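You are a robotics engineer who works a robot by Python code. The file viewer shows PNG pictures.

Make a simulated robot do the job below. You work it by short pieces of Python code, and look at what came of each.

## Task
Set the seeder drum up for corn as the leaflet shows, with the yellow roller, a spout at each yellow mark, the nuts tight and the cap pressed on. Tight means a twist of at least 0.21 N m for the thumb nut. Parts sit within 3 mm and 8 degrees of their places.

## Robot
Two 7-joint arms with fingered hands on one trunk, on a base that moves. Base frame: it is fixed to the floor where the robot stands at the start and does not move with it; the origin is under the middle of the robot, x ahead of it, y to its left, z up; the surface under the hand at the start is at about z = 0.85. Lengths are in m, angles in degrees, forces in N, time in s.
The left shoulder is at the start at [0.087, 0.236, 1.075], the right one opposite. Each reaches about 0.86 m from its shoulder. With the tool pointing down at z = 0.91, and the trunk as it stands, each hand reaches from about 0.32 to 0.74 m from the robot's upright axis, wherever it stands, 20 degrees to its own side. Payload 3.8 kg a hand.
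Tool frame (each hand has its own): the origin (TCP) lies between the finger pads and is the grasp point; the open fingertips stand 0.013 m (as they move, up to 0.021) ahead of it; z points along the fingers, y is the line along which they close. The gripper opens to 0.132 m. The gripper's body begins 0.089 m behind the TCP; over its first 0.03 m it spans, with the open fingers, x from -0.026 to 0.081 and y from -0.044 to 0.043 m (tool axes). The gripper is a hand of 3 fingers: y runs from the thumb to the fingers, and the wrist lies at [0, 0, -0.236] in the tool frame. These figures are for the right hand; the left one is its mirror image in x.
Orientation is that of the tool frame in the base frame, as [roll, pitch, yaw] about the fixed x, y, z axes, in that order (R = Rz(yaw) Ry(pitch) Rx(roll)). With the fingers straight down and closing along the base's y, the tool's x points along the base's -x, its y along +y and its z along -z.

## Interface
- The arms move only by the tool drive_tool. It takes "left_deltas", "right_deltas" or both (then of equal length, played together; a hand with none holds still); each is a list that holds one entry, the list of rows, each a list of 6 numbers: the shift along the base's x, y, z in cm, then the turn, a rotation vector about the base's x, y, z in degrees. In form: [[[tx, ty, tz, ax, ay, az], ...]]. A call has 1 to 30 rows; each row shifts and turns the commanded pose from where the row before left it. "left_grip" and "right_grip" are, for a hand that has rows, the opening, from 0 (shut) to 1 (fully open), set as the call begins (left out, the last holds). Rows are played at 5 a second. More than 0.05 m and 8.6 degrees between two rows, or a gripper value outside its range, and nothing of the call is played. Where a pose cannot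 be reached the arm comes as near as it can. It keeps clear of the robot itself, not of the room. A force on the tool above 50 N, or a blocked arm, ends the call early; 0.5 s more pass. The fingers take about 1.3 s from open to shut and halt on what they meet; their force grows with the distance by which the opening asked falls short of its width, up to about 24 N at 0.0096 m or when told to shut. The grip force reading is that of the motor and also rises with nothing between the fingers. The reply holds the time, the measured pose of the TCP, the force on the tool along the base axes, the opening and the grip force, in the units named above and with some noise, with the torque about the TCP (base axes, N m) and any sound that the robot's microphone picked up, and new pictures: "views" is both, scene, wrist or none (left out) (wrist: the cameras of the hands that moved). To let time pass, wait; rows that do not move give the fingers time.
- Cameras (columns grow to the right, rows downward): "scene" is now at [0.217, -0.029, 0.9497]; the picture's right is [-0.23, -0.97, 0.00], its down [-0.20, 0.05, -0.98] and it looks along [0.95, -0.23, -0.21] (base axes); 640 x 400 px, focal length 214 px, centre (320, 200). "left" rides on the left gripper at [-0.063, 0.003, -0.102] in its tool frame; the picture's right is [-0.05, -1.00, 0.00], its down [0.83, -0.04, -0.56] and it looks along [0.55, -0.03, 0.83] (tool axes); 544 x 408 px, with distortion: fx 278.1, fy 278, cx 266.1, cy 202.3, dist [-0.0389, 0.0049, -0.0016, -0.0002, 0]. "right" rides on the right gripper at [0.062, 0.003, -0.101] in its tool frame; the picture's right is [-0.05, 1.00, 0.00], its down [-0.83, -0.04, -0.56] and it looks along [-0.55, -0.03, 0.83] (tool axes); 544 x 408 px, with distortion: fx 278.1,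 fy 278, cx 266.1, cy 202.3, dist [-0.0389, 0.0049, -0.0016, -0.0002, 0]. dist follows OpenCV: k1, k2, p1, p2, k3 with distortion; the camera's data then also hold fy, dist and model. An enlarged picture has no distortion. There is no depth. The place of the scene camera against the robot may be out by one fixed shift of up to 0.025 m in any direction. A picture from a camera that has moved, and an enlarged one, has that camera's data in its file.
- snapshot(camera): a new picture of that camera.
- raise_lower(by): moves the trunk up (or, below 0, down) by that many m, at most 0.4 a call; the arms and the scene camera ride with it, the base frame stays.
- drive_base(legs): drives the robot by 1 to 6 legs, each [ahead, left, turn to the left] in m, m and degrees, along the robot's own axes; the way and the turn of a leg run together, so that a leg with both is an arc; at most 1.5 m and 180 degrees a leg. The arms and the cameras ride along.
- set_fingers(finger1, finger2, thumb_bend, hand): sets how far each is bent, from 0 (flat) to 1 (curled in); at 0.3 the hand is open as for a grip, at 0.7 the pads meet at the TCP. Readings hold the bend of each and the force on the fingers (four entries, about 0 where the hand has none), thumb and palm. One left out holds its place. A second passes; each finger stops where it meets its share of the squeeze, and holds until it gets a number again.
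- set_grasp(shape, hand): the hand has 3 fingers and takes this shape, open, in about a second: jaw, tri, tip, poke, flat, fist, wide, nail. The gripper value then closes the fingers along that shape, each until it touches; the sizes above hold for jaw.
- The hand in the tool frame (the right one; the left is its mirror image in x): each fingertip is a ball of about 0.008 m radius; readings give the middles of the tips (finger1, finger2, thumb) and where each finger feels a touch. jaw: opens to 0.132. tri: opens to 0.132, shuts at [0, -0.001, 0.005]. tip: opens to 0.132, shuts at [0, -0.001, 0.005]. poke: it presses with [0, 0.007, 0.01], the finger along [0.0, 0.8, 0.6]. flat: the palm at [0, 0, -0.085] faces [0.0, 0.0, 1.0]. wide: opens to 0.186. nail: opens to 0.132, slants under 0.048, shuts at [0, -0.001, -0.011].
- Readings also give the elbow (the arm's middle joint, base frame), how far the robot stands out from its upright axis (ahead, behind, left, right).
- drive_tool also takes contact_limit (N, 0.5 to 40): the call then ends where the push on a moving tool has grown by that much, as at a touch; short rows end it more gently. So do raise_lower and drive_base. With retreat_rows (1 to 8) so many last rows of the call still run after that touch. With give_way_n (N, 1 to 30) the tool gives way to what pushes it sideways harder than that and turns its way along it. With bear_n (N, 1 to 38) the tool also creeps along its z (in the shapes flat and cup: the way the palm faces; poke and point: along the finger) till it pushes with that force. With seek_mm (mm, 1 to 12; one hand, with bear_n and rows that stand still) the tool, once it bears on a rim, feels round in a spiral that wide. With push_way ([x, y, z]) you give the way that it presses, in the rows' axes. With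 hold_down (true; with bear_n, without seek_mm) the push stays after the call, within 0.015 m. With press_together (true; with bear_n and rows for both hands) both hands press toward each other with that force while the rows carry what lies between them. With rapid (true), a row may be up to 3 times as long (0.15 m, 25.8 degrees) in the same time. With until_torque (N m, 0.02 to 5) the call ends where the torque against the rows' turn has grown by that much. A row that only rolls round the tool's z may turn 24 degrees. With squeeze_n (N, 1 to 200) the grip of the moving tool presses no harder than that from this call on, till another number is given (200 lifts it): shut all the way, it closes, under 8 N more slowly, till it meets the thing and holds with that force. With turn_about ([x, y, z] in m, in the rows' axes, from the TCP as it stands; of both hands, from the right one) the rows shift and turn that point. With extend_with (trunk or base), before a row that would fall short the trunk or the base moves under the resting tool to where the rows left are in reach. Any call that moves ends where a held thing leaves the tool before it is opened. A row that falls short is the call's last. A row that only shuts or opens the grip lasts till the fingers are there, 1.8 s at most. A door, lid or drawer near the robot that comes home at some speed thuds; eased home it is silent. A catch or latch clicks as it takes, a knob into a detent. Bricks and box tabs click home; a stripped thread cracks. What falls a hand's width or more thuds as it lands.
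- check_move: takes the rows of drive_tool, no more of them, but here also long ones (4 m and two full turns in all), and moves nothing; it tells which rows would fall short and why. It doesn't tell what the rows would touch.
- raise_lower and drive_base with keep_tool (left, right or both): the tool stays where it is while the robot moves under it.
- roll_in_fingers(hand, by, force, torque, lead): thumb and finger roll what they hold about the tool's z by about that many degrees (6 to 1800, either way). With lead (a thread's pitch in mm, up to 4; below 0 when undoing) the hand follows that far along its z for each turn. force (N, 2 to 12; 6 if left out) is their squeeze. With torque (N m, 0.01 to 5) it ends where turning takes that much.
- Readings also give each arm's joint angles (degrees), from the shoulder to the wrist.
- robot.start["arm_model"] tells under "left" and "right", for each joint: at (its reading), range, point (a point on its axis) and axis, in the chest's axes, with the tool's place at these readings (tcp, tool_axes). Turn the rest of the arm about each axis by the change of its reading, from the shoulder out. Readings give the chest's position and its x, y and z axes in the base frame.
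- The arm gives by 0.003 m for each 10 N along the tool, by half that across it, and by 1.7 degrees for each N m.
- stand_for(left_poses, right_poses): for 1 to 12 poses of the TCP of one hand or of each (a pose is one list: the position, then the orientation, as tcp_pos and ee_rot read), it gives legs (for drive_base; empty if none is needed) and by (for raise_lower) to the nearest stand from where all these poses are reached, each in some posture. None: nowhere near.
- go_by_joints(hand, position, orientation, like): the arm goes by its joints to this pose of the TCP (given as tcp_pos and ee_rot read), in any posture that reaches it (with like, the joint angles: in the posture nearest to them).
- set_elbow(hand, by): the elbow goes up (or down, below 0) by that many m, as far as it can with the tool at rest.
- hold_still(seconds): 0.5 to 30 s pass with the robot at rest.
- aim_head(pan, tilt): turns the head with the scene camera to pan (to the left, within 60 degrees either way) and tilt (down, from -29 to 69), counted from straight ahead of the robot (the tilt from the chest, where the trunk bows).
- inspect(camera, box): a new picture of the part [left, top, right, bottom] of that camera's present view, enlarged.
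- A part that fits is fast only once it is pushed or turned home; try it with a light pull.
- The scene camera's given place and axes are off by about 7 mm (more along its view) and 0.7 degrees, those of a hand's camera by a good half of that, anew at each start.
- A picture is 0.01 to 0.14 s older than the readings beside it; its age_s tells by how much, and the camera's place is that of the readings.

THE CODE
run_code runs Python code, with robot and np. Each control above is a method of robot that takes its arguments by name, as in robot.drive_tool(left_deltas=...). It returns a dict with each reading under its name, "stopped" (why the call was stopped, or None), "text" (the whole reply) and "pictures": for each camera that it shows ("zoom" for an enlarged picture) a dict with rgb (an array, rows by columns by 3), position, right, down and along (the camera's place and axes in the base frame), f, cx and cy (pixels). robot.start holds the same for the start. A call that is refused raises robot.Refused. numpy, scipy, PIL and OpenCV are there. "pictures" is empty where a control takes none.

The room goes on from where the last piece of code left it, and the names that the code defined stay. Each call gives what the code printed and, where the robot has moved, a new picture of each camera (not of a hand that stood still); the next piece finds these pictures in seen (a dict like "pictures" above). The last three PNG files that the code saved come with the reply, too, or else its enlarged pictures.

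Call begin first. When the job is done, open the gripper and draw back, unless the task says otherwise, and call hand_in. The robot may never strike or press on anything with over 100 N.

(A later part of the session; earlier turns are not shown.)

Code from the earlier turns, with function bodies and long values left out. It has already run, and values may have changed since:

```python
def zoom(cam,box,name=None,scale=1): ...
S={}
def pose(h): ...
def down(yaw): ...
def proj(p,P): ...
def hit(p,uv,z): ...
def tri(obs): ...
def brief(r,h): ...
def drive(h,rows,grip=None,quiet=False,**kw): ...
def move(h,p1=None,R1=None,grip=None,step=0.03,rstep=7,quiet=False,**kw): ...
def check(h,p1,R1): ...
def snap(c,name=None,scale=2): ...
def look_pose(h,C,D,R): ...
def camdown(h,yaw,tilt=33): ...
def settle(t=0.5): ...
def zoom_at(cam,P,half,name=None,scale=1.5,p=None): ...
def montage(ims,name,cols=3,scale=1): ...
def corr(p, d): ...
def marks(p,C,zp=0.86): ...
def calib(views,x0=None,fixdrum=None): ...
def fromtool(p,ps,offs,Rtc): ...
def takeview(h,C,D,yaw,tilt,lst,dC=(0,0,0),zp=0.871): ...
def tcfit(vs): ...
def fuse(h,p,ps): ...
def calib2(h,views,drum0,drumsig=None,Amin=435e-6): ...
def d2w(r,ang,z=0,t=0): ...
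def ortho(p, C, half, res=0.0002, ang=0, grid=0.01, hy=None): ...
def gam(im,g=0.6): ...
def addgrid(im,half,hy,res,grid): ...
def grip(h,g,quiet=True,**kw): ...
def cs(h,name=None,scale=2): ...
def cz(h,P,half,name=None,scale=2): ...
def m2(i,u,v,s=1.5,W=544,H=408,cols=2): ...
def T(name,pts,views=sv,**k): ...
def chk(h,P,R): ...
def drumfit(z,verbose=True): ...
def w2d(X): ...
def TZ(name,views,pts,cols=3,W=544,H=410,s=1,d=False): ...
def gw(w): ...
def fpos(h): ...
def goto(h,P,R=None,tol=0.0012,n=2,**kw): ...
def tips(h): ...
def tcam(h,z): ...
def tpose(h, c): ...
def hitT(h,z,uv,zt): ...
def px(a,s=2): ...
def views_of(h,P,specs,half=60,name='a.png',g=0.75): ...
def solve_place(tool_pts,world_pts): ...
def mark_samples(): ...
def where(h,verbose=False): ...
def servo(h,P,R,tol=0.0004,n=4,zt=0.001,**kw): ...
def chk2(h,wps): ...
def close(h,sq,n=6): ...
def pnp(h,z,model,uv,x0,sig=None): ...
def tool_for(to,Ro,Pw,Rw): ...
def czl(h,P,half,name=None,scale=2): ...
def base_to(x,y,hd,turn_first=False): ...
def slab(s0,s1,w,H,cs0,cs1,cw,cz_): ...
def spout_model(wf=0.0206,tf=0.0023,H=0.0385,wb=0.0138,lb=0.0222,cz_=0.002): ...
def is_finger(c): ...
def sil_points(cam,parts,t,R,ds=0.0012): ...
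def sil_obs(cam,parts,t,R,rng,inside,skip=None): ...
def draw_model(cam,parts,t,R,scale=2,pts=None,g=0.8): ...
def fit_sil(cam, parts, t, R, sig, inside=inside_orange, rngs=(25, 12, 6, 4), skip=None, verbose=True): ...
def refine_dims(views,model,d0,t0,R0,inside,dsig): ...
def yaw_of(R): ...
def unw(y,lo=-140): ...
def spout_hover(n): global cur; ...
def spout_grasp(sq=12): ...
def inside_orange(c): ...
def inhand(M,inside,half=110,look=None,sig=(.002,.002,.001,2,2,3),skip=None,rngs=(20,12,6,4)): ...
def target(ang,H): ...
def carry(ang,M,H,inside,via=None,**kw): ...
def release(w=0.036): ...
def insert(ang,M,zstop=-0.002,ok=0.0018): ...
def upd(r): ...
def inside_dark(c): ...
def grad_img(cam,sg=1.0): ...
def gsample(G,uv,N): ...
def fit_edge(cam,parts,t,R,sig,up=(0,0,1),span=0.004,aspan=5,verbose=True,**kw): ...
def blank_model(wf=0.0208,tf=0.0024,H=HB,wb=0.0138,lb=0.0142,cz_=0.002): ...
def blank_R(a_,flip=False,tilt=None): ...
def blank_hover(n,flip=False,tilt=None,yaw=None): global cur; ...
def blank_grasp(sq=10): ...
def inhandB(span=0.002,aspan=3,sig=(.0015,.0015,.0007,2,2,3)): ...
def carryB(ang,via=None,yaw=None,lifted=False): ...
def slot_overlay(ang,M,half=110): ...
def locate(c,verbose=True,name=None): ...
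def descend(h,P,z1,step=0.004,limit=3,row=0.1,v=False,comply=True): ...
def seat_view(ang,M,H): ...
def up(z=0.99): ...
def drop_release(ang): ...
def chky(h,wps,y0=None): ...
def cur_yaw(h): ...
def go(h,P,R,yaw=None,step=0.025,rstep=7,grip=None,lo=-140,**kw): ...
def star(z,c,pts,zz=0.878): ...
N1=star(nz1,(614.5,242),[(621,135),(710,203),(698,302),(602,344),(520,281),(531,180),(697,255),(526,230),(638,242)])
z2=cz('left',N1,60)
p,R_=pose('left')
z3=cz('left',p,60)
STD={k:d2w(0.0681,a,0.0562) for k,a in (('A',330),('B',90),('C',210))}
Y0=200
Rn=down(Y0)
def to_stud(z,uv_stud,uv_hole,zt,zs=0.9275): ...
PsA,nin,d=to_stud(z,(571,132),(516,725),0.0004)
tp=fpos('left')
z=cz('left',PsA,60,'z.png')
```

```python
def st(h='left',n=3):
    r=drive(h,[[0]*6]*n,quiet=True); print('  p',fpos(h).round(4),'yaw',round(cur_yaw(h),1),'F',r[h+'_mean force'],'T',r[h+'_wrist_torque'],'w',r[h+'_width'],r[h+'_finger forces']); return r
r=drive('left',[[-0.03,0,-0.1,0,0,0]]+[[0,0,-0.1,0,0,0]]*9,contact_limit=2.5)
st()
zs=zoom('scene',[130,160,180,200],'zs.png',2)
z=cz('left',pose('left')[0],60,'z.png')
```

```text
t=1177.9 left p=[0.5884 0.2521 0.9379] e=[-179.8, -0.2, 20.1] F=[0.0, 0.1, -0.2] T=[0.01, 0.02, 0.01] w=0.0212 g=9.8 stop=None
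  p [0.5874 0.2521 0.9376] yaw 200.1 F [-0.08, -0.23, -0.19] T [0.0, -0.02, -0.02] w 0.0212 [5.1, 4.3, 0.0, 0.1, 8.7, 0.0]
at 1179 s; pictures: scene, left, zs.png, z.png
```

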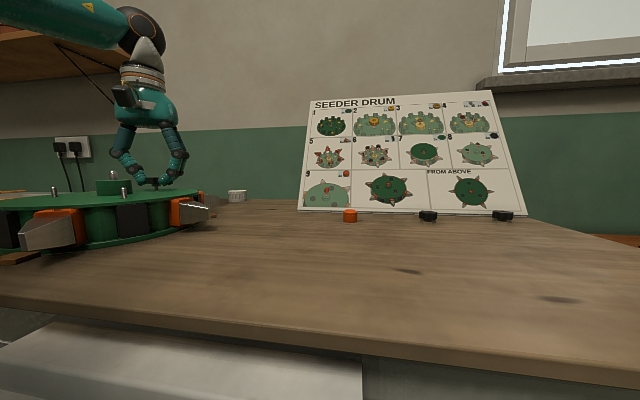

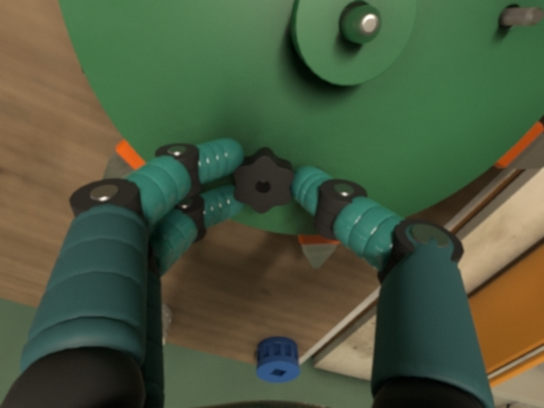

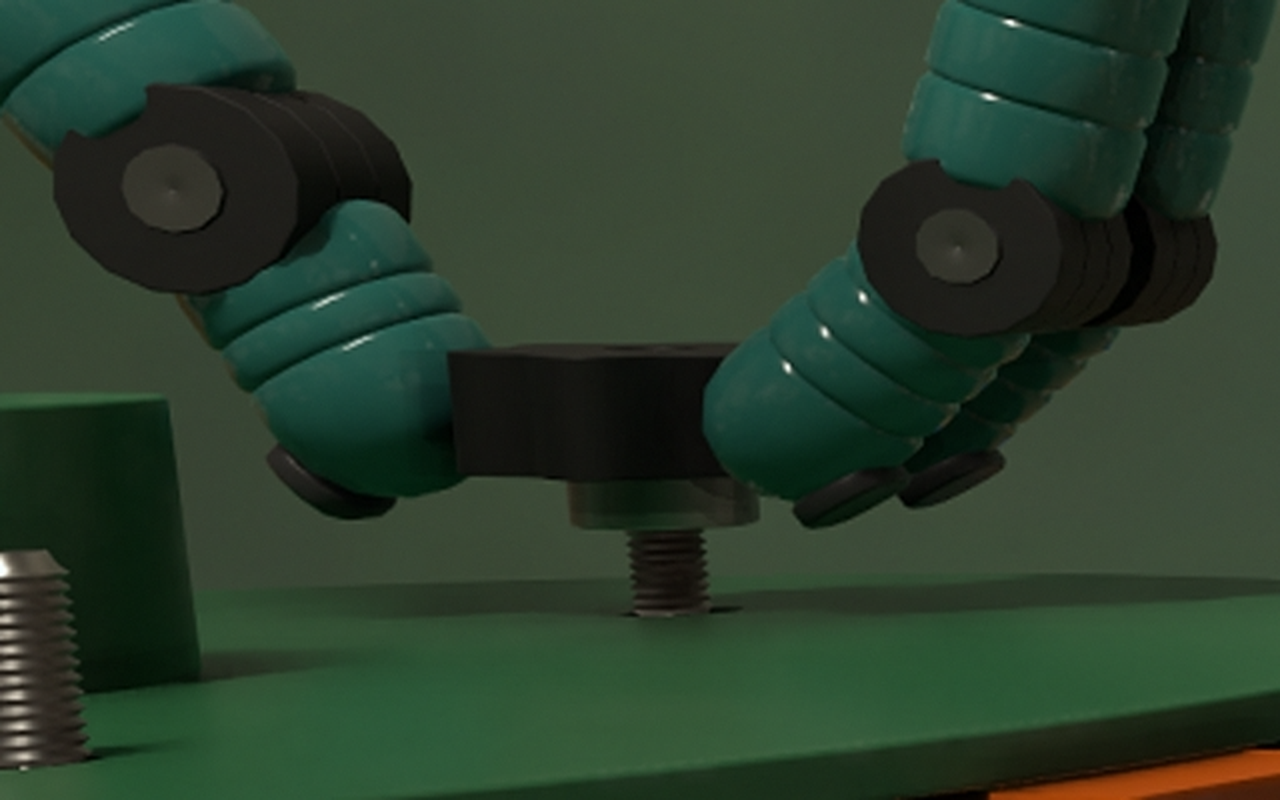

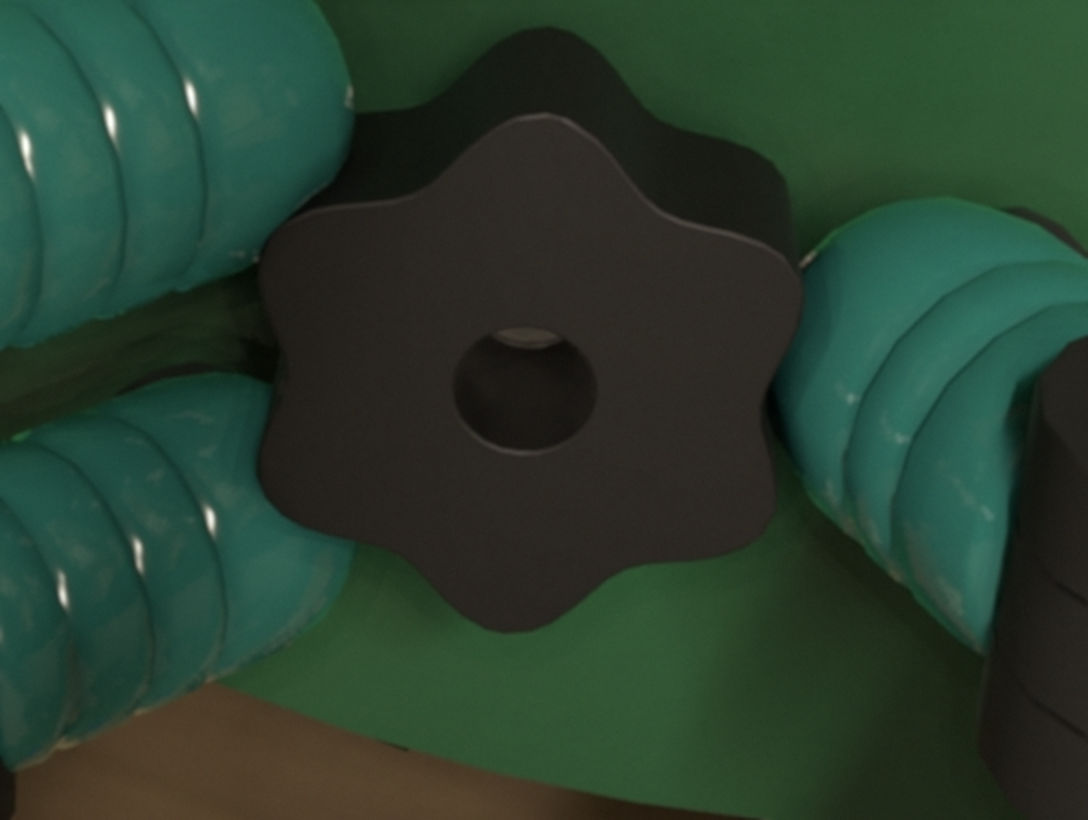

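```python
r=drive('left',[[0,0,-0.08,0,0,0]]*10,contact_limit=2.5)
st()
zs=zoom('scene',[130,160,180,200],'zs.png',2)
z=cz('left',pose('left')[0],60,'z.png')
```

```text
t=1180.3 left p=[0.5873 0.2517 0.9334] e=[-179.8, -0.1, 20.1] F=[0.2, 0.0, 0.5] T=[-0.02, -0.04, -0.01] w=0.0212 g=10.5 stop=stopped in row 6 (left hand): the force on the tool changed by as much as was asked; the commanded pose now lies on the row's line, as far along as the tool got
  p [0.5869 0.2527 0.9334] yaw 200.1 F [0.09, -0.14, 0.14] T [-0.09, 0.01, 0.0] w 0.0212 [5.6, 4.6, 0.0, 0.1, 8.6, 0.1]
at 1181 s; pictures: scene, left, zs.png, z.png
```

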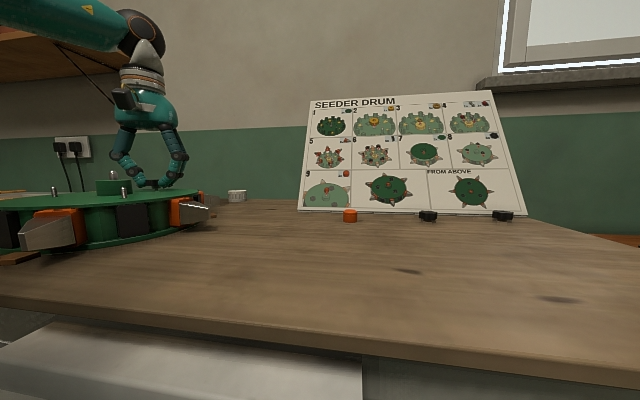

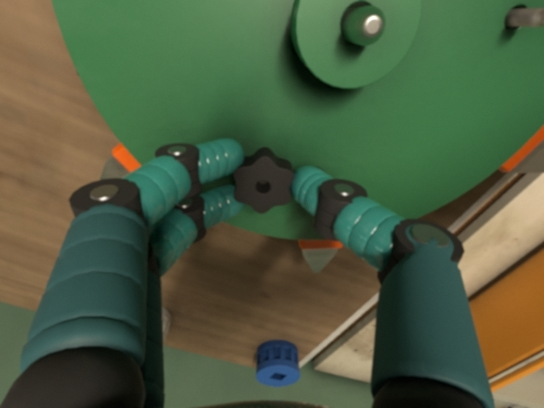

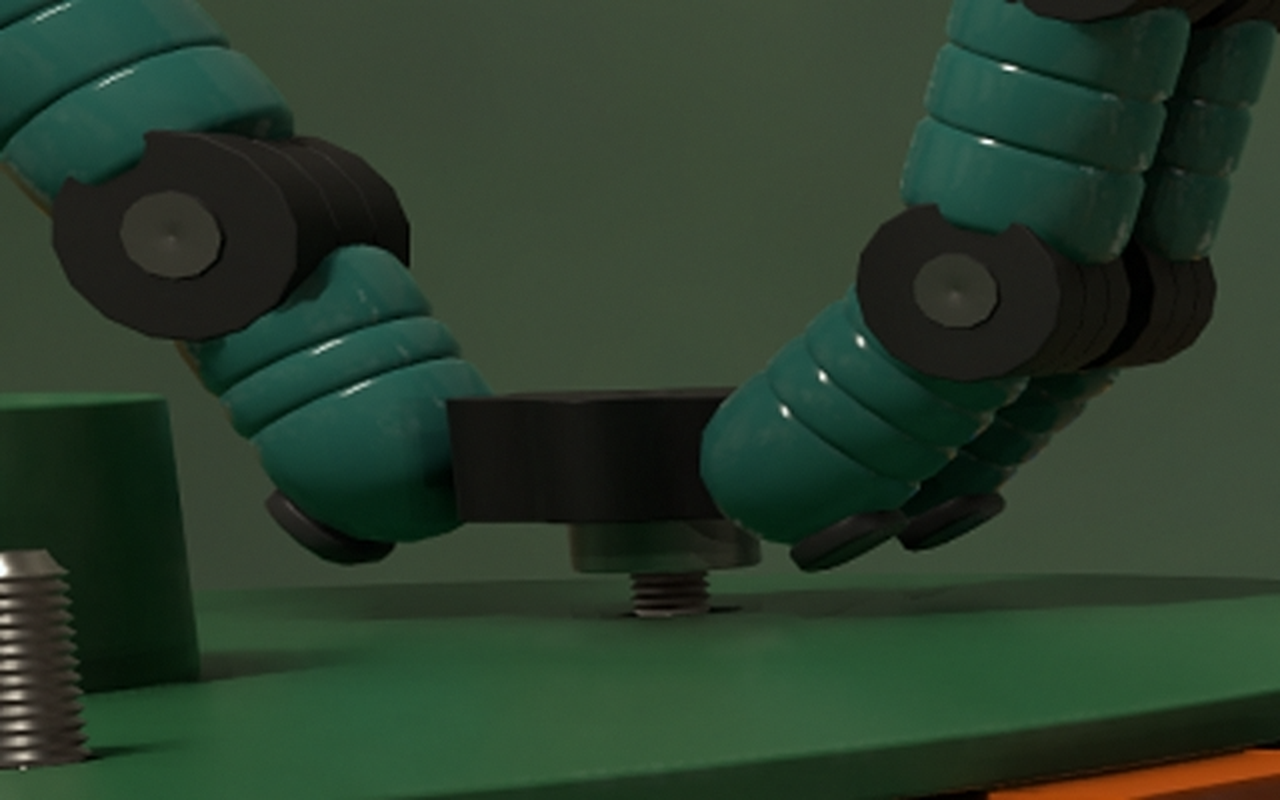

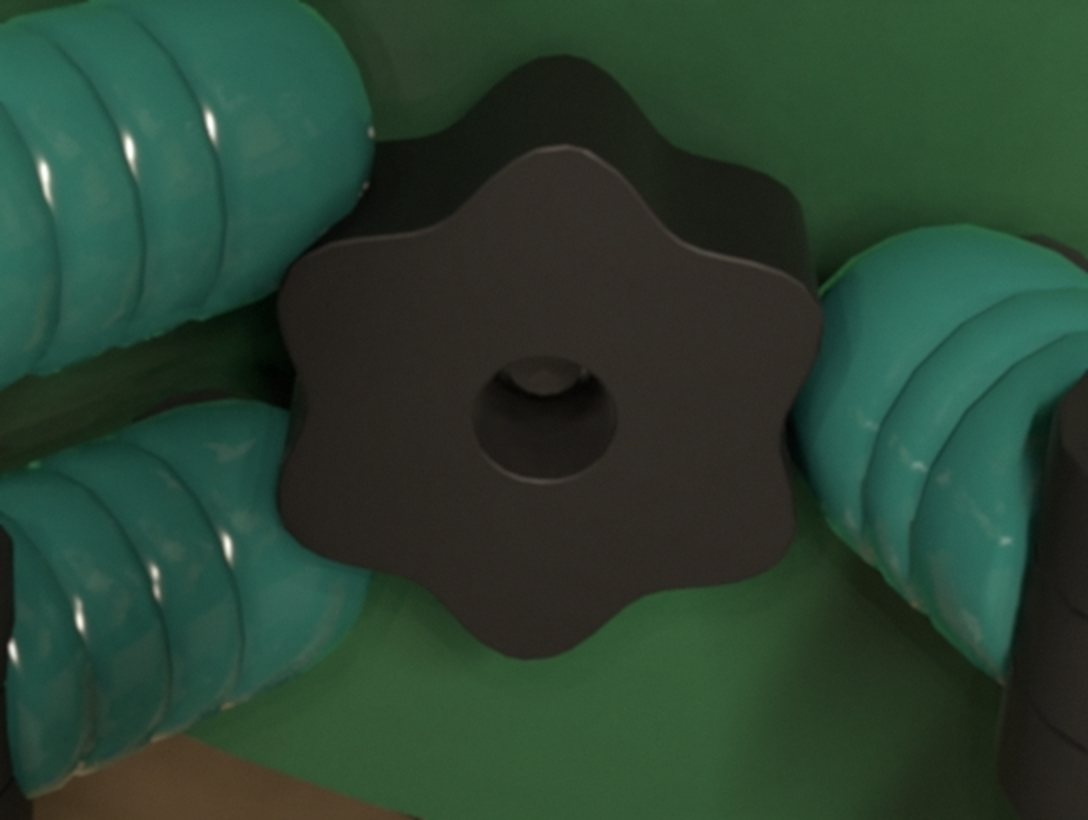

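```python
def twist(deg,nin,dz0=0.0,stepdeg=8,lead=0.001,**kw):
    n=int(np.ceil(abs(deg)/stepdeg)); a=deg/n; o=pose('left')[1]@np.array([nin[0],nin[1],0.0])
    rows=[[0,0,100*(lead*a/360+(dz0/min(n,3) if i<3 else 0)),0,0,a] for i in range(n)]
    r=drive('left',rows,quiet=True,turn_about=[float(x) for x in o],**kw); return r
r=twist(-80,nin,dz0=-0.0005,until_torque=0.15); st()
r=twist(-80,nin,until_torque=0.15); st()
zs=zoom('scene',[130,160,180,200],'zs.png',2)
```

```text
p [0.5888 0.2511 0.9341] yaw 120.0 F [0.86, -3.08, -0.11] T [-0.03, -0.01, 0.05] w 0.0213 [5.4, 6.5, 0.0, 0.0, 8.8, 0.0]
  p [0.5878 0.2495 0.9326] yaw 39.9 F [-2.31, -2.69, 0.2] T [0.0, 0.0, 0.02] w 0.0212 [5.1, 6.4, 0.0, 0.1, 9.2, 0.0]
at 1187 s; pictures: scene, left, zs.png
```

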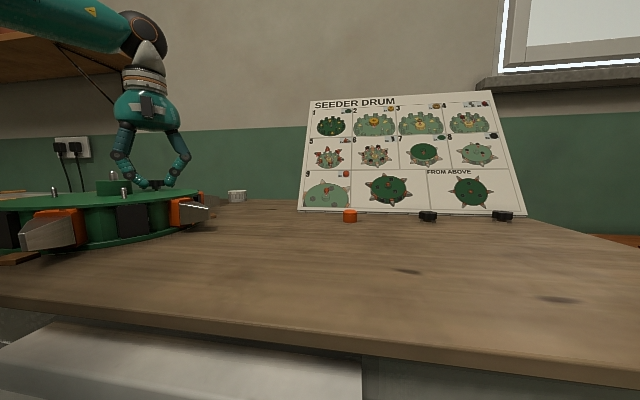

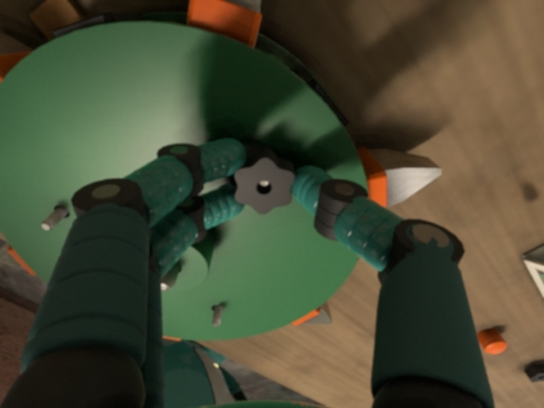

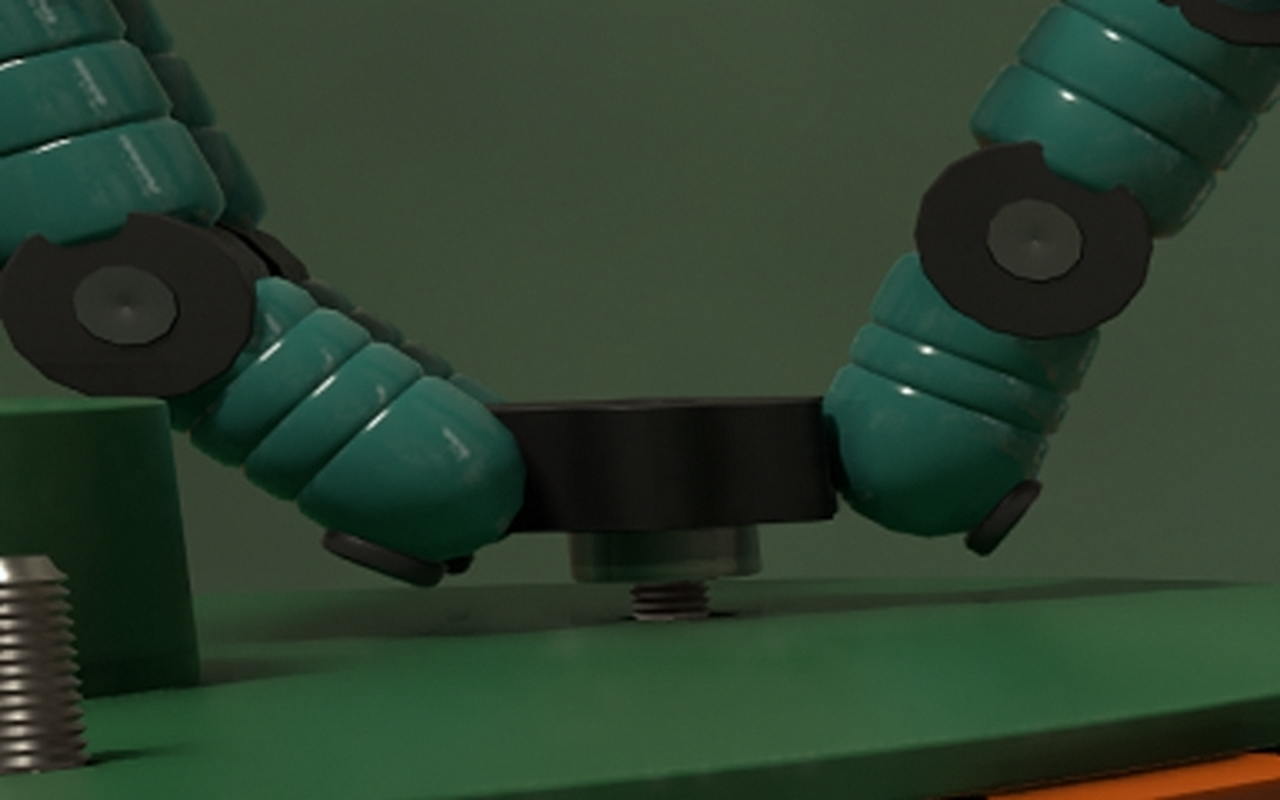

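```python
def ease(k=0.00015,fz=0.5,n=3):
    F=np.array(S['left_mean force'])-[0,0,fz]; d=F*[k,k,k*1.6]
    drive('left',[list(d*100)+[0,0,0]],quiet=True); return st(n=n)
ease()
print(S['left_joint angles'],S["left joints allow a turn about the tool's z of"])
r=twist(-140,nin,until_torque=0.15); st()
print(S['left_joint angles'],S["left joints allow a turn about the tool's z of"])
zs=zoom('scene',[130,160,180,200],'zs.png',2)
z=cz('left',pose('left')[0],60,'z.png')
```

```text
p [0.588  0.2491 0.9325] yaw 40.1 F [-2.66, 0.57, 0.19] T [0.02, 0.0, -0.01] w 0.0212 [6.6, 6.4, 0.0, 0.0, 8.0, 0.1]
[133.0, 120.6, -102.8, 108.0, -77.4, 91.8, -12.6] [160.0, -180.0]
  p [0.5853 0.2509 0.9327] yaw -99.7 F [-0.83, 1.02, -2.94] T [0.0, 0.03, 0.0] w 0.0214 [5.7, 5.4, 0.0, 0.1, 9.0, 0.0]
[132.8, 121.1, -102.2, 108.5, -77.5, 92.1, -152.3] [20.0, -320.0]
at 1193 s; pictures: scene, left, zs.png, z.png
```

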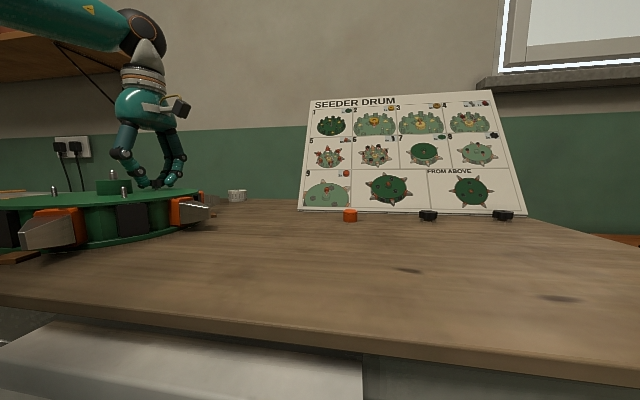

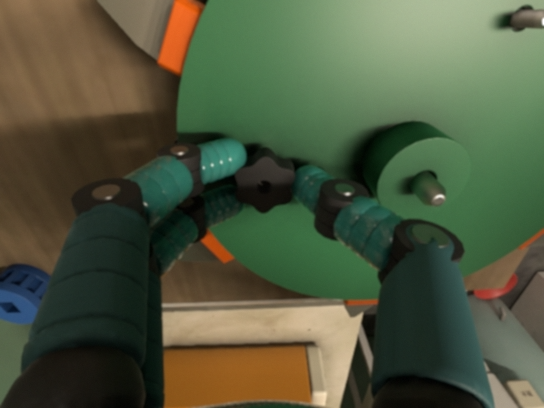

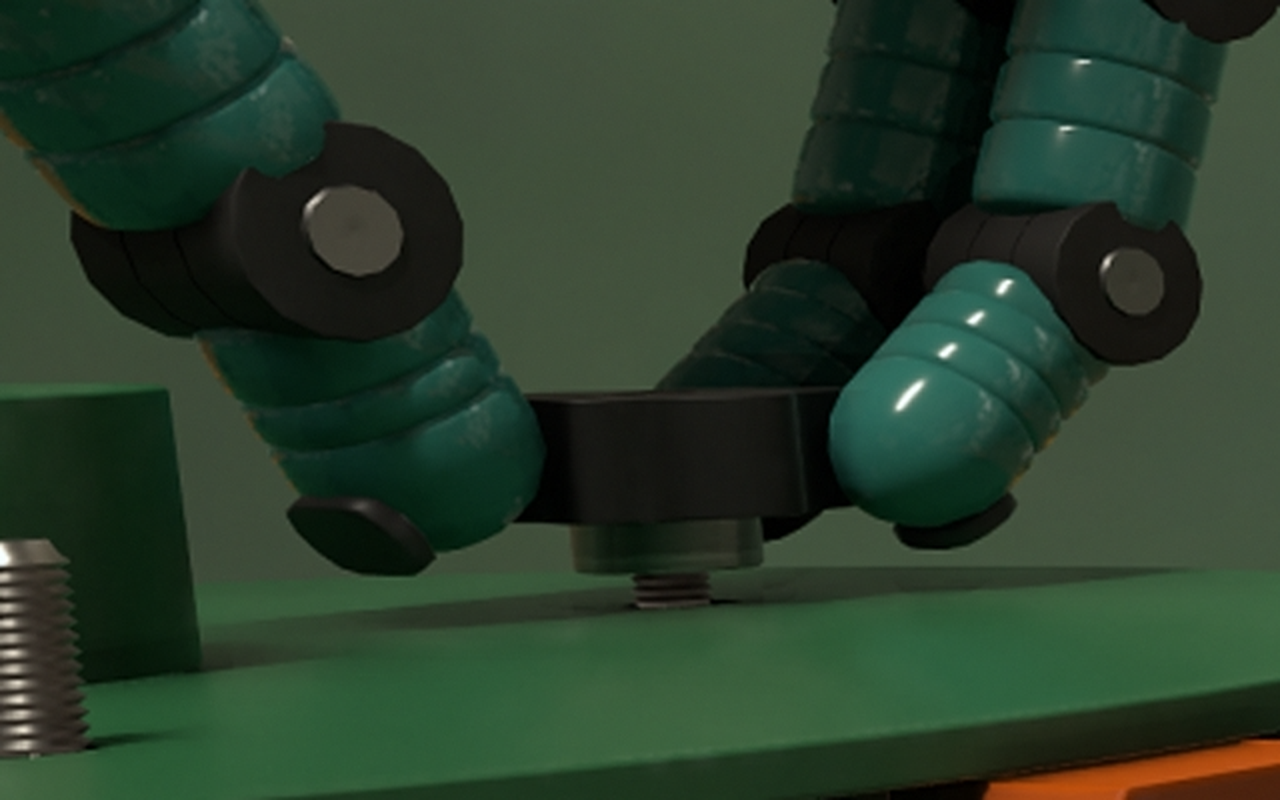

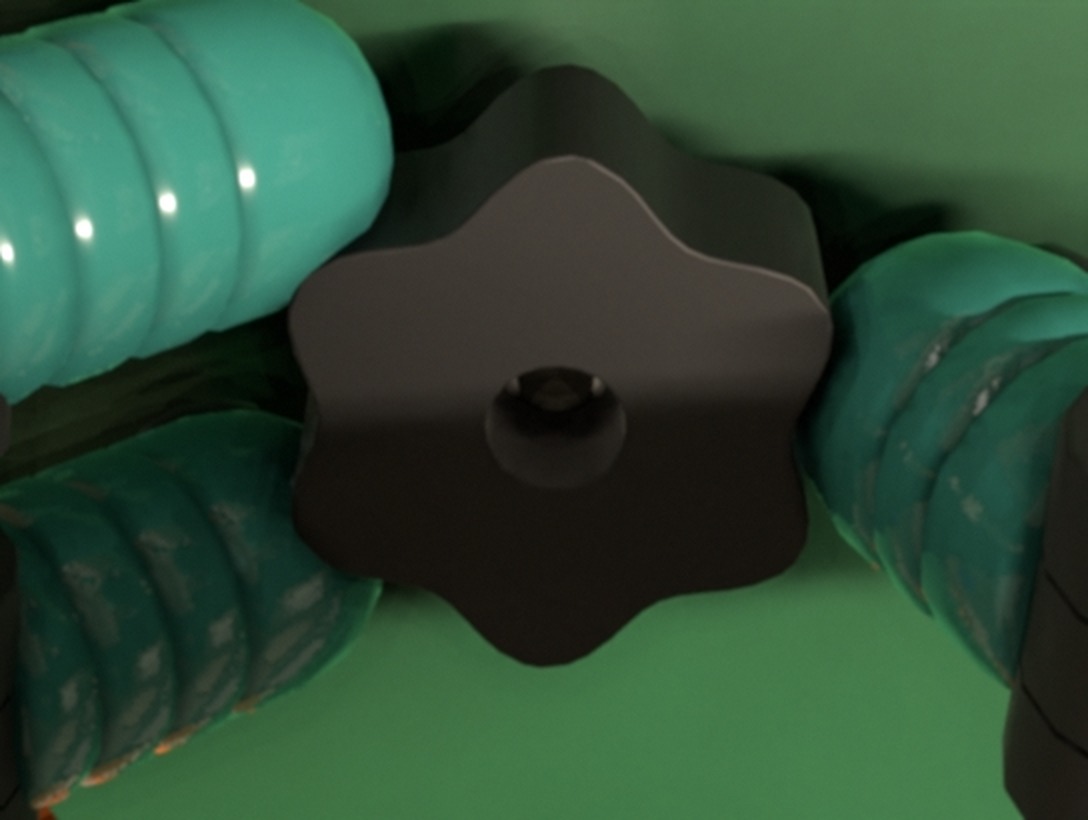

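```python
def roll_to(y1):
    y0=cur_yaw('left'); d=y1-y0; n=int(np.ceil(abs(d)/20)); az=-pose('left')[1][:,2]
    try: drive('left',[[0,0,0]+list(az*d/n)]*n,quiet=True)
    except robot.Refused as e:
        print('refused',e); p,_=pose('left'); go('left',p,down(y1),yaw=y1,rstep=8)
def regrip(Ps,y1,zg,sq=10,w=0.033,lift=0.016):
    grip('left',gw(w)); drive('left',[[0]*6],quiet=True)
    r=drive('left',[[0,0,lift*100/4,0,0,0]]*4,quiet=True,contact_limit=4)
    if r['stopped']: raise RuntimeError('touch on lift')
    roll_to(y1); R=down(y1); o=R@np.array([0.0006,0.001,0])
    P=np.array([Ps[0]-o[0],Ps[1]-o[1],zg])
    goto('left',P+[0,0,0.010],R,tol=0.001)
    r=goto('left',P,R,tol=0.0008,step=0.004,contact_limit=3)
    if r['stopped']: raise RuntimeError('touch on descent')
    z=cz('left',pose('left')[0],60)
    close('left',sq,n=3); return z
SA=np.array([0.5866,0.2508]); print(cur_yaw('left'))
z=regrip(SA,200.3,0.9335); st(); z2=cz('left',pose('left')[0],60)
montage([gam(o['rgb'],0.7) for o in (z,z2)],'m.png',2,1.5)
```

```text
-99.69999999999999
t=1201.9 left p=[0.5863 0.2528 0.9434] e=[-180.0, 0.1, 20.3] F=[-0.4, -0.8, -0.2] T=[0.01, 0.02, 0.02] w=0.0305 g=0.0 stop=None
t=1205.0 left p=[0.5864 0.2506 0.933 ] e=[-180.0, 0.2, 19.9] F=[0.6, -0.1, 0.1] T=[-0.01, 0.03, -0.02] w=0.0305 g=0.1 stop=None
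closed w 0.0202 g 8.9 [3.7, 4.2, 0.0, 0.0, 9.6, 0.1] [-0.012   0.0177  0.0053  0.0119  0.0178  0.005  -0.0006 -0.0204  0.0039] F [-0.3, 1.0, -0.5]
  p [0.5853 0.2517 0.9336] yaw 199.9 F [-0.77, 1.79, -0.05] T [0.01, 0.0, 0.02] w 0.0198 [4.0, 4.4, 0.2, 0.0, 10.4, 0.1]
at 1208 s; pictures: scene, left, m.png
```

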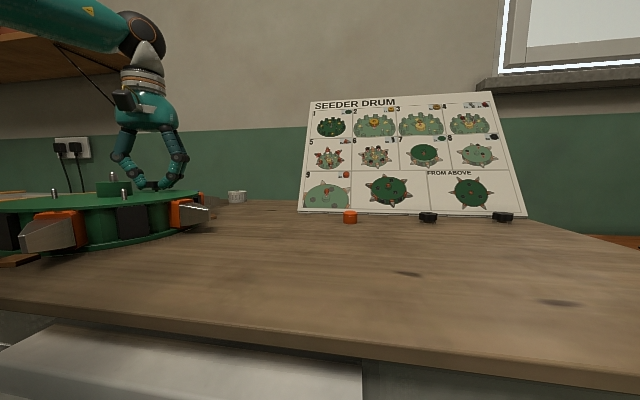

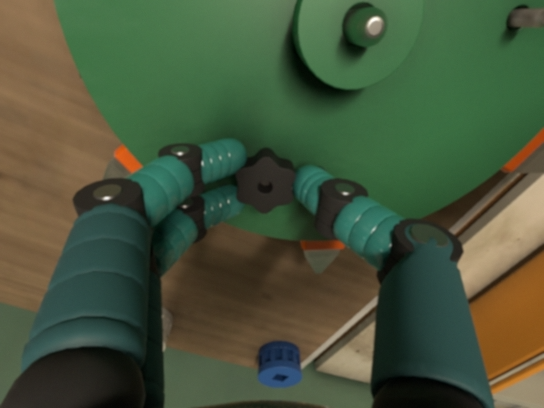

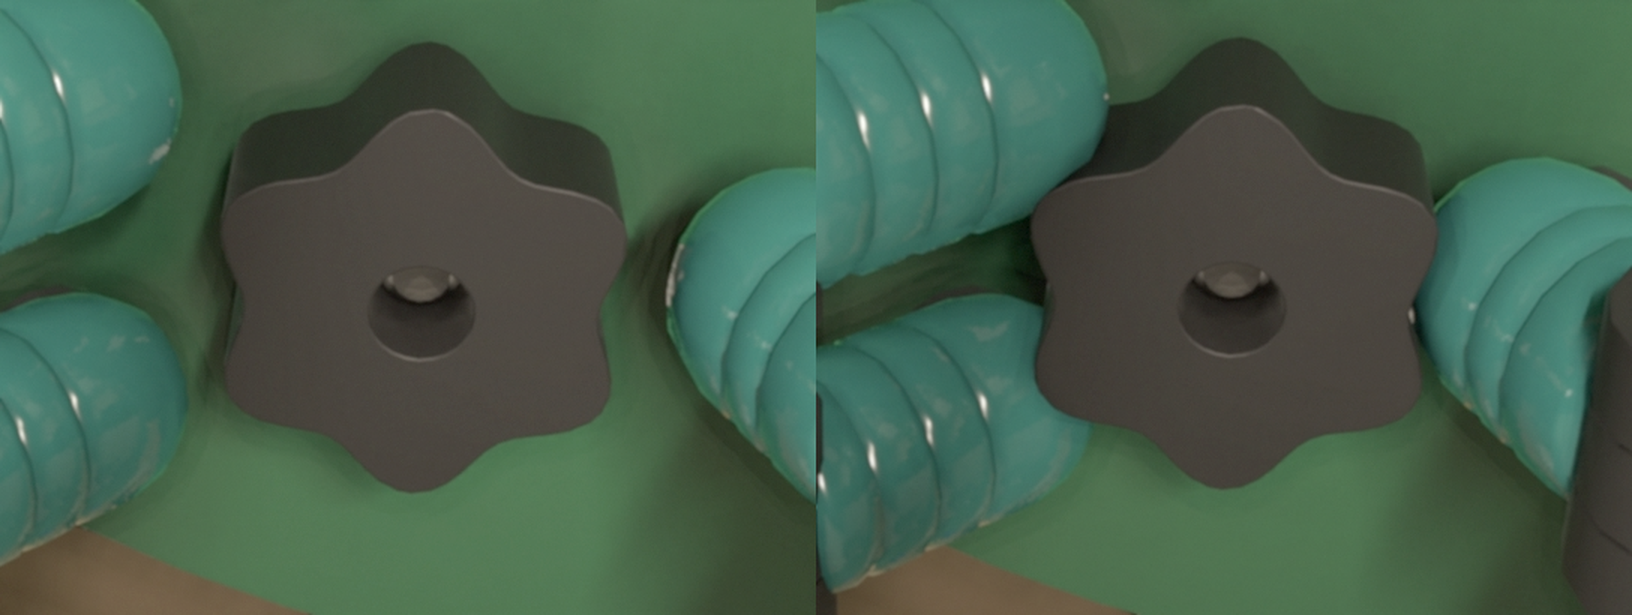

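```python
print(hitT('left',z2,(1232/1.5-544,309/1.5),0.0012))
nin=np.array([0.0006,0.0003,0])
def stroke(total,tq=0.15,parts=3):
    for i in range(parts):
        r=twist(-total/parts,nin,until_torque=tq); s=r['stopped']; st()
        if s: return s
        if np.linalg.norm(np.array(S['left_mean force'])-[0,0,0.5])>3: ease()
    return None
s=stroke(300)
zs=zoom('scene',[130,160,180,200]); ims=[zs]
if not s:
    regrip(SA,cur_yaw('left')+300,0.9327); st(); s=stroke(300); ims.append(zoom('scene',[130,160,180,200]))
montage(ims,'m.png',2,1.3); print(s)
```

```text
[0.0015 0.0002 0.0012]
  p [0.5883 0.2521 0.9319] yaw 100.0 F [0.56, -0.39, -0.27] T [0.04, 0.0, 0.04] w 0.0197 [4.8, 5.7, 0.0, 0.0, 9.4, 0.1]
  p [0.5873 0.2506 0.9327] yaw -0.1 F [0.75, -2.64, 0.18] T [-0.01, -0.01, 0.01] w 0.0207 [4.4, 4.5, 0.1, 0.0, 10.3, 0.1]
  p [0.5846 0.2499 0.9322] yaw -99.8 F [-0.93, 1.59, -1.92] T [0.03, 0.0, 0.01] w 0.0198 [4.0, 5.3, 0.1, 0.1, 9.2, 0.0]
  p [0.5849 0.25   0.932 ] yaw -99.8 F [-2.9, 0.84, -0.73] T [0.03, 0.03, 0.04] w 0.0198 [4.2, 4.4, 0.1, 0.0, 10.1, 0.0]
t=1230.2 left p=[0.588  0.2508 0.943 ] e=[179.6, -0.2, 20.4] F=[0.0, -0.3, -0.1] T=[0.0, -0.01, -0.04] w=0.0318 g=0.0 stop=None
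t=1233.2 left p=[0.587  0.2512 0.9326] e=[-179.9, 0.2, 20.5] F=[0.1, -0.5, -0.8] T=[0.0, -0.01, 0.01] w=0.0318 g=0.1 stop=None
closed w 0.0202 g 9.9 [3.4, 4.8, 0.1, 0.1, 8.7, 0.0] [-0.0121  0.0161  0.0046  0.0115  0.0185  0.0052  0.     -0.0211  0.0043] F [-0.8, 0.3, 0.1]
  p [0.585  0.2509 0.9322] yaw 200.4 F [-0.38, 0.26, 0.11] T [-0.01, -0.01, -0.02] w 0.021 [3.7, 4.9, 0.0, 0.0, 9.2, 0.0]
  p [0.5872 0.252  0.9333] yaw 100.4 F [2.4, 0.45, 0.11] T [0.0, -0.03, 0.03] w 0.0211 [3.0, 4.7, 0.1, 0.0, 9.7, 0.0]
  p [0.5879 0.2506 0.9329] yaw 0.4 F [3.04, 1.05, 0.01] T [0.03, -0.03, 0.03] w 0.0211 [4.8, 5.4, 0.0, 0.0, 7.6, 0.1]
  p [0.5878 0.2506 0.9329] yaw 0.4 F [2.84, 1.29, 0.25] T [0.01, -0.01, 0.02] w 0.0211 [4.7, 5.4, 0.0, 0.1, 7.6, 0.0]
  p [0.5855 0.2497 0.9321] yaw -99.4 F [-0.57, -1.75, -0.54] T [0.01, 0.0, 0.02] w 0.021 [4.2, 5.1, 0.0, 0.1, 8.3, 0.1]
None
at 1248 s; pictures: scene, left, m.png
```

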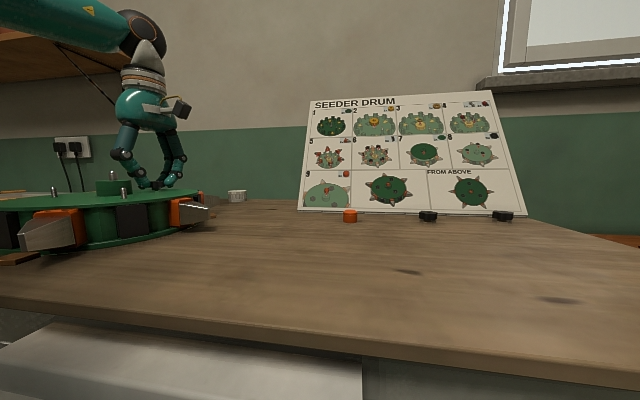

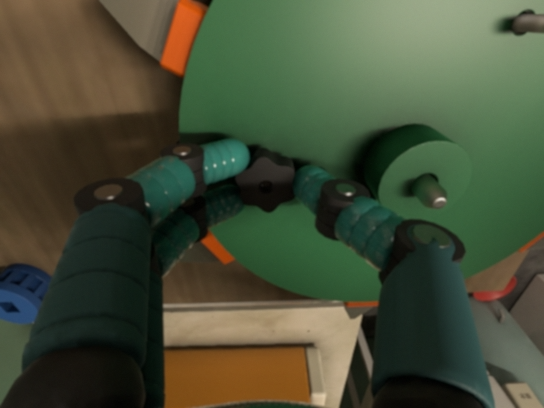

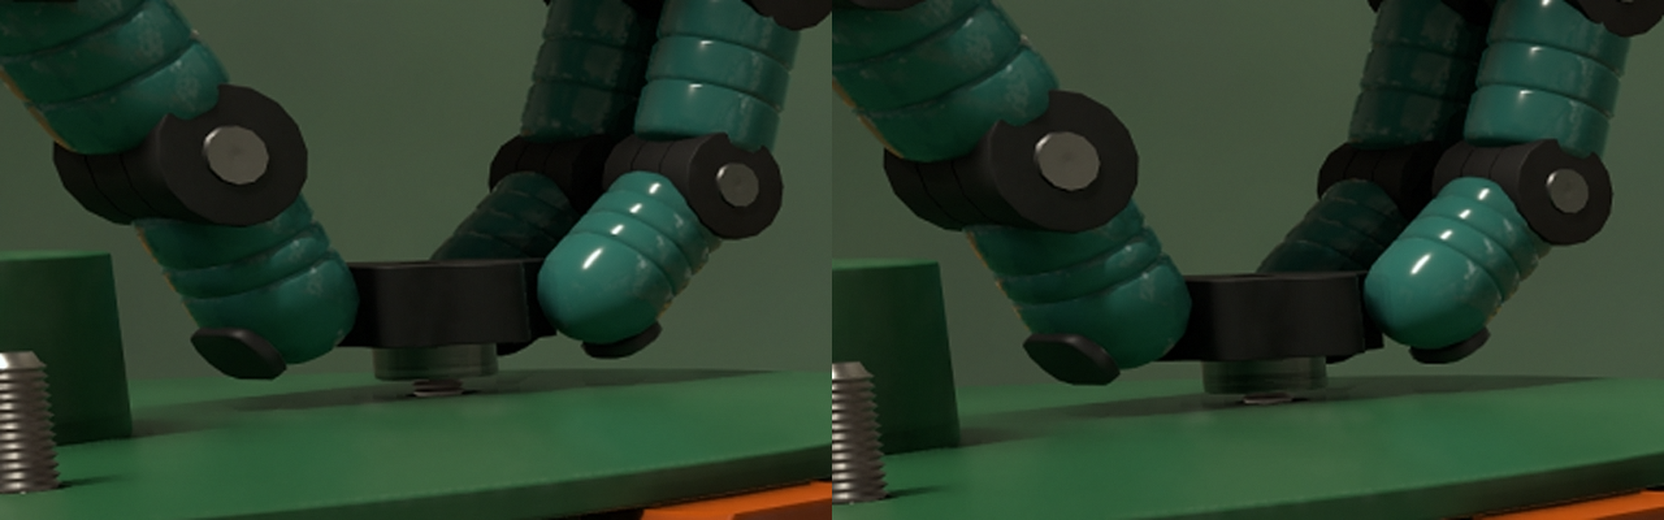

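```python
nin=np.array([0.001,0.0003,0])
regrip(SA,cur_yaw('left')+300,0.9316); st(); s=stroke(300); ims=[zoom('scene',[130,160,180,200])]
if not s:
    regrip(SA,cur_yaw('left')+300,0.9310); st(); s=stroke(300); ims.append(zoom('scene',[130,160,180,200]))
montage(ims,'m.png',2,1.3); print(s)
```

```text
t=1256.5 left p=[0.5877 0.2509 0.941 ] e=[-180.0, 0.0, 20.6] F=[0.0, -0.4, 0.5] T=[-0.01, -0.02, 0.0] w=0.0316 g=0.0 stop=None
t=1259.5 left p=[0.5865 0.2503 0.9323] e=[-180.0, 0.0, 20.6] F=[0.3, 0.0, -0.5] T=[0.0, -0.02, 0.02] w=0.0316 g=0.1 stop=None
closed w 0.0187 g 9.4 [3.4, 5.0, 0.0, 0.0, 9.3, 0.0] [-0.0113  0.0177  0.0047  0.0122  0.0167  0.0065  0.0008 -0.0206  0.0037] F [-0.8, 0.9, 0.0]
  p [0.5857 0.2512 0.9315] yaw 200.5 F [-0.13, 0.71, 0.4] T [0.03, 0.03, -0.05] w 0.0188 [4.2, 5.8, 0.0, 0.0, 10.4, 0.0]
  p [0.5885 0.2503 0.9318] yaw 100.9 F [-0.43, -0.84, 0.0] T [0.0, -0.04, 0.04] w 0.0188 [4.5, 6.2, 0.0, 0.0, 9.5, 0.0]
  p [0.5877 0.25   0.9316] yaw 0.4 F [-5.21, -1.5, -2.93] T [0.01, 0.06, 0.01] w 0.0201 [3.5, 6.7, 0.0, 0.1, 10.1, 0.0]
  p [0.5873 0.2498 0.9318] yaw 0.5 F [-3.32, -0.48, 0.64] T [0.0, 0.0, 0.04] w 0.0201 [4.1, 6.4, 0.0, 0.0, 10.2, 0.0]
  p [0.5858 0.2507 0.9314] yaw -99.6 F [-1.17, 2.77, 0.27] T [0.02, -0.01, 0.02] w 0.0204 [4.0, 6.1, 0.0, 0.1, 10.6, 0.1]
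  p [0.5858 0.2507 0.9314] yaw -99.6 F [-1.34, 2.81, 0.16] T [0.03, -0.02, 0.02] w 0.0204 [4.1, 6.0, 0.0, 0.1, 10.6, 0.1]
t=1285.9 left p=[0.5865 0.2499 0.9416] e=[-179.7, 0.4, 20.4] F=[-0.5, -0.1, 0.2] T=[0.01, 0.01, -0.01] w=0.0322 g=0.1 stop=None
t=1288.7 left p=[0.5856 0.252  0.9311] e=[180.0, -0.3, 20.4] F=[0.8, 0.5, -0.7] T=[-0.01, 0.04, 0.02] w=0.0322 g=0.1 stop=None
closed w 0.0201 g 9.8 [3.5, 4.5, 0.0, 0.0, 10.1, 0.0] [-0.0123  0.0167  0.0055  0.0119  0.0171  0.0048 -0.0003 -0.0192  0.0039] F [-0.3, 1.5, -0.3]
  p [0.5842 0.2524 0.9312] yaw 200.3 F [-0.61, 2.06, -0.09] T [0.0, 0.0, -0.02] w 0.0201 [3.5, 4.4, 0.1, 0.0, 10.2, 0.0]
  p [0.5878 0.2531 0.9317] yaw 100.2 F [2.83, -1.0, -1.11] T [0.0, 0.0, 0.0] w 0.0201 [3.3, 5.1, 0.1, 0.0, 10.0, 0.0]
  p [0.5878 0.2532 0.9317] yaw 100.2 F [2.83, -1.54, 0.22] T [0.01, -0.02, 0.02] w 0.0201 [3.3, 5.2, 0.1, 0.1, 10.0, 0.0]
  p [0.5884 0.2495 0.9312] yaw 0.0 F [-1.3, -4.12, -0.13] T [-0.04, 0.02, 0.03] w 0.0201 [4.0, 4.6, 0.0, 0.0, 11.8, 0.0]
  p [0.5882 0.2494 0.9312] yaw 0.0 F [0.12, -2.57, -0.26] T [-0.06, 0.02, 0.03] w 0.02 [4.6, 4.4, 0.0, 0.1, 10.9, 0.0]
  p [0.5848 0.2493 0.9297] yaw -99.8 F [-0.39, 3.11, 0.32] T [0.03, 0.0, 0.14] w 0.02 [4.1, 6.2, 0.0, 0.0, 10.0, 0.0]
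  p [0.5849 0.2496 0.9298] yaw -99.8 F [-1.9, 1.04, 0.47] T [0.01, 0.04, 0.14] w 0.02 [4.5, 5.3, 0.0, 0.0, 11.1, 0.1]
None
at 1306 s; pictures: scene, m.png
```

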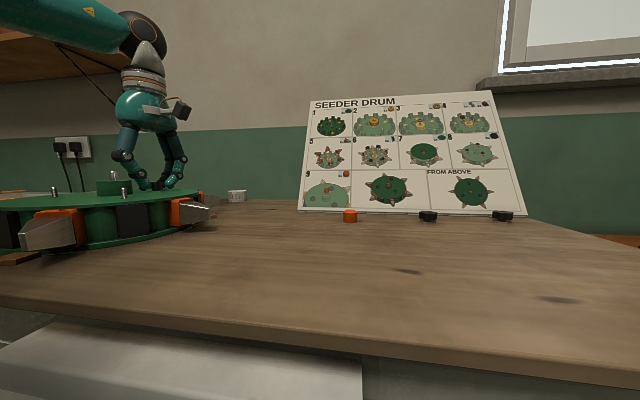

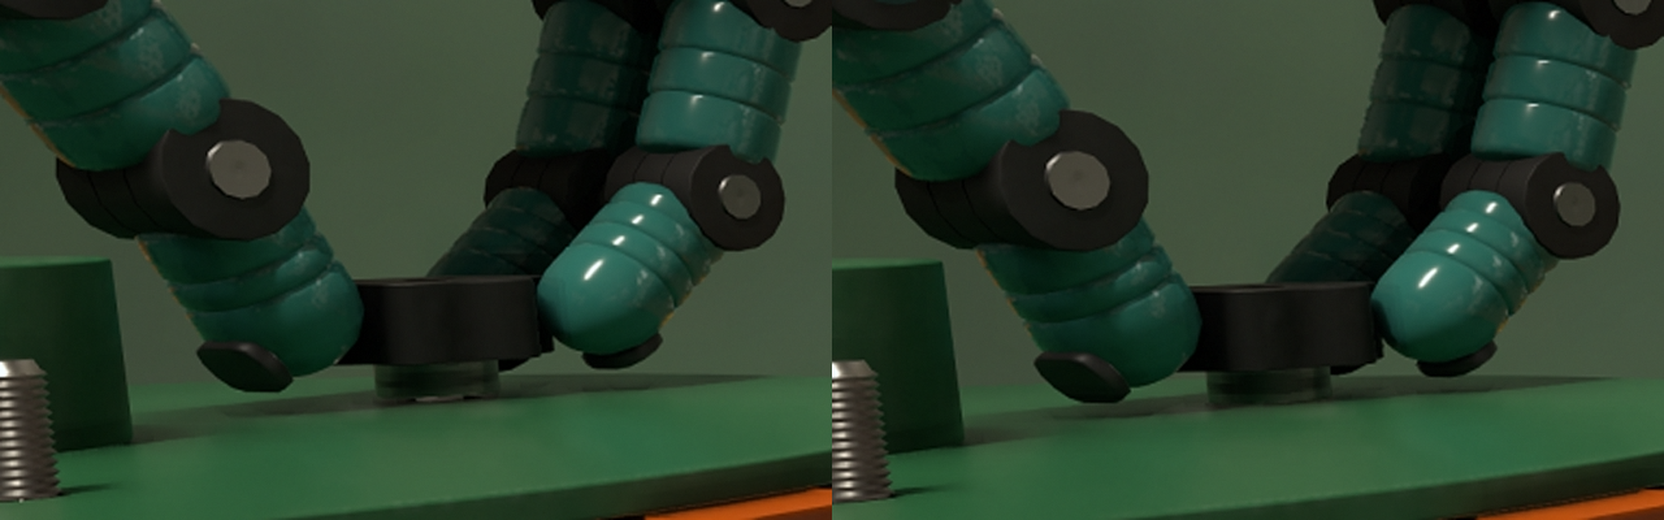

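```python
def tq(n=4):
    T=[];
    for i in range(n): T.append(drive('left',[[0]*6],quiet=True)['left_wrist_torque'])
    return np.mean(T,0)
def nut_angle():
    return None
regrip(SA,cur_yaw('left')+59,0.9300,sq=20); st(); print(tq())
z0=cz('left',pose('left')[0],60)
def tighten(target=0.30,step=3,nmax=14):
    for i in range(nmax):
        r=twist(-step,nin,lead=0.001); T=tq(3)
        print('  yaw',round(cur_yaw('left'),1),'T',T.round(3),'F',S['left_contact_force'],'w',S['left_width'],S['left_finger forces'])
        if T[2]>=target: return True
    return False
ok=tighten(0.30,3,10)
z1=cz('left',pose('left')[0],60)
montage([gam(o['rgb'],0.7) for o in (z0,z1)],'m.png',2,1.5); print(ok)
```

```text
t=1312.0 left p=[0.5869 0.2503 0.94  ] e=[179.9, -0.1, 139.3] F=[0.5, -0.1, 0.1] T=[0.03, -0.01, -0.02] w=0.034 g=0.0 stop=None
t=1313.5 left p=[0.587  0.2493 0.9293] e=[180.0, -0.2, 139.3] F=[-0.4, -0.2, 0.6] T=[0.0, 0.03, -0.01] w=0.034 g=0.1 stop=None
closed w 0.0218 g 14.0 [5.5, 6.7, 0.0, 0.0, 11.4, 0.0] [-0.0122  0.0162  0.0051  0.0116  0.0157  0.0051  0.0001 -0.0202  0.0027] F [0.5, 0.5, -0.3]
  p [0.5871 0.25   0.9297] yaw -40.6 F [0.16, 0.57, -0.01] T [0.01, -0.03, 0.01] w 0.0218 [5.4, 6.9, 0.0, 0.0, 11.5, 0.1]
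[ 0.02  -0.005  0.015]
  yaw -43.5 T [ 0.027 -0.033  0.093] F [3.4, 1.2, 0.5] w 0.0219 [8.0, 11.3, 0.0, 0.2, 16.4, 0.1]
  yaw -46.8 T [ 0.047 -0.047  0.117] F [3.0, 2.4, 0.7] w 0.022 [8.8, 12.8, 0.0, 0.0, 16.8, 0.1]
  yaw -49.7 T [ 0.01  -0.037  0.137] F [2.8, 3.6, 0.3] w 0.022 [8.7, 13.1, 0.1, 0.0, 16.9, 0.0]
  yaw -52.7 T [ 0.01  -0.033  0.13 ] F [2.9, 0.5, 1.1] w 0.0223 [9.2, 12.3, 0.0, 0.0, 17.5, 0.0]
  yaw -55.3 T [ 0.017 -0.047  0.123] F [4.8, 0.1, -0.8] w 0.0221 [8.9, 12.9, 0.0, 0.0, 16.3, 0.0]
  yaw -58.8 T [ 0.047 -0.067  0.153] F [5.6, 1.3, -0.7] w 0.0222 [9.0, 13.4, 0.1, 0.0, 16.3, 0.0]
  yaw -61.6 T [ 0.    -0.023  0.167] F [3.5, 1.2, 0.7] w 0.0214 [8.1, 13.0, 0.1, 0.1, 16.9, 0.0]
  yaw -64.6 T [ 0.04  -0.087  0.153] F [2.6, 1.1, 0.2] w 0.0213 [8.3, 13.7, 0.0, 0.0, 17.1, 0.0]
  yaw -67.6 T [ 0.01  -0.023  0.167] F [2.3, 1.7, 1.0] w 0.0213 [7.9, 14.7, 0.0, 0.0, 16.9, 0.0]
  yaw -70.5 T [ 0.007 -0.053  0.173] F [3.1, 3.1, 0.3] w 0.0213 [8.0, 14.7, 0.0, 0.0, 16.9, 0.1]
False
at 1332 s; pictures: scene, left, m.png
```

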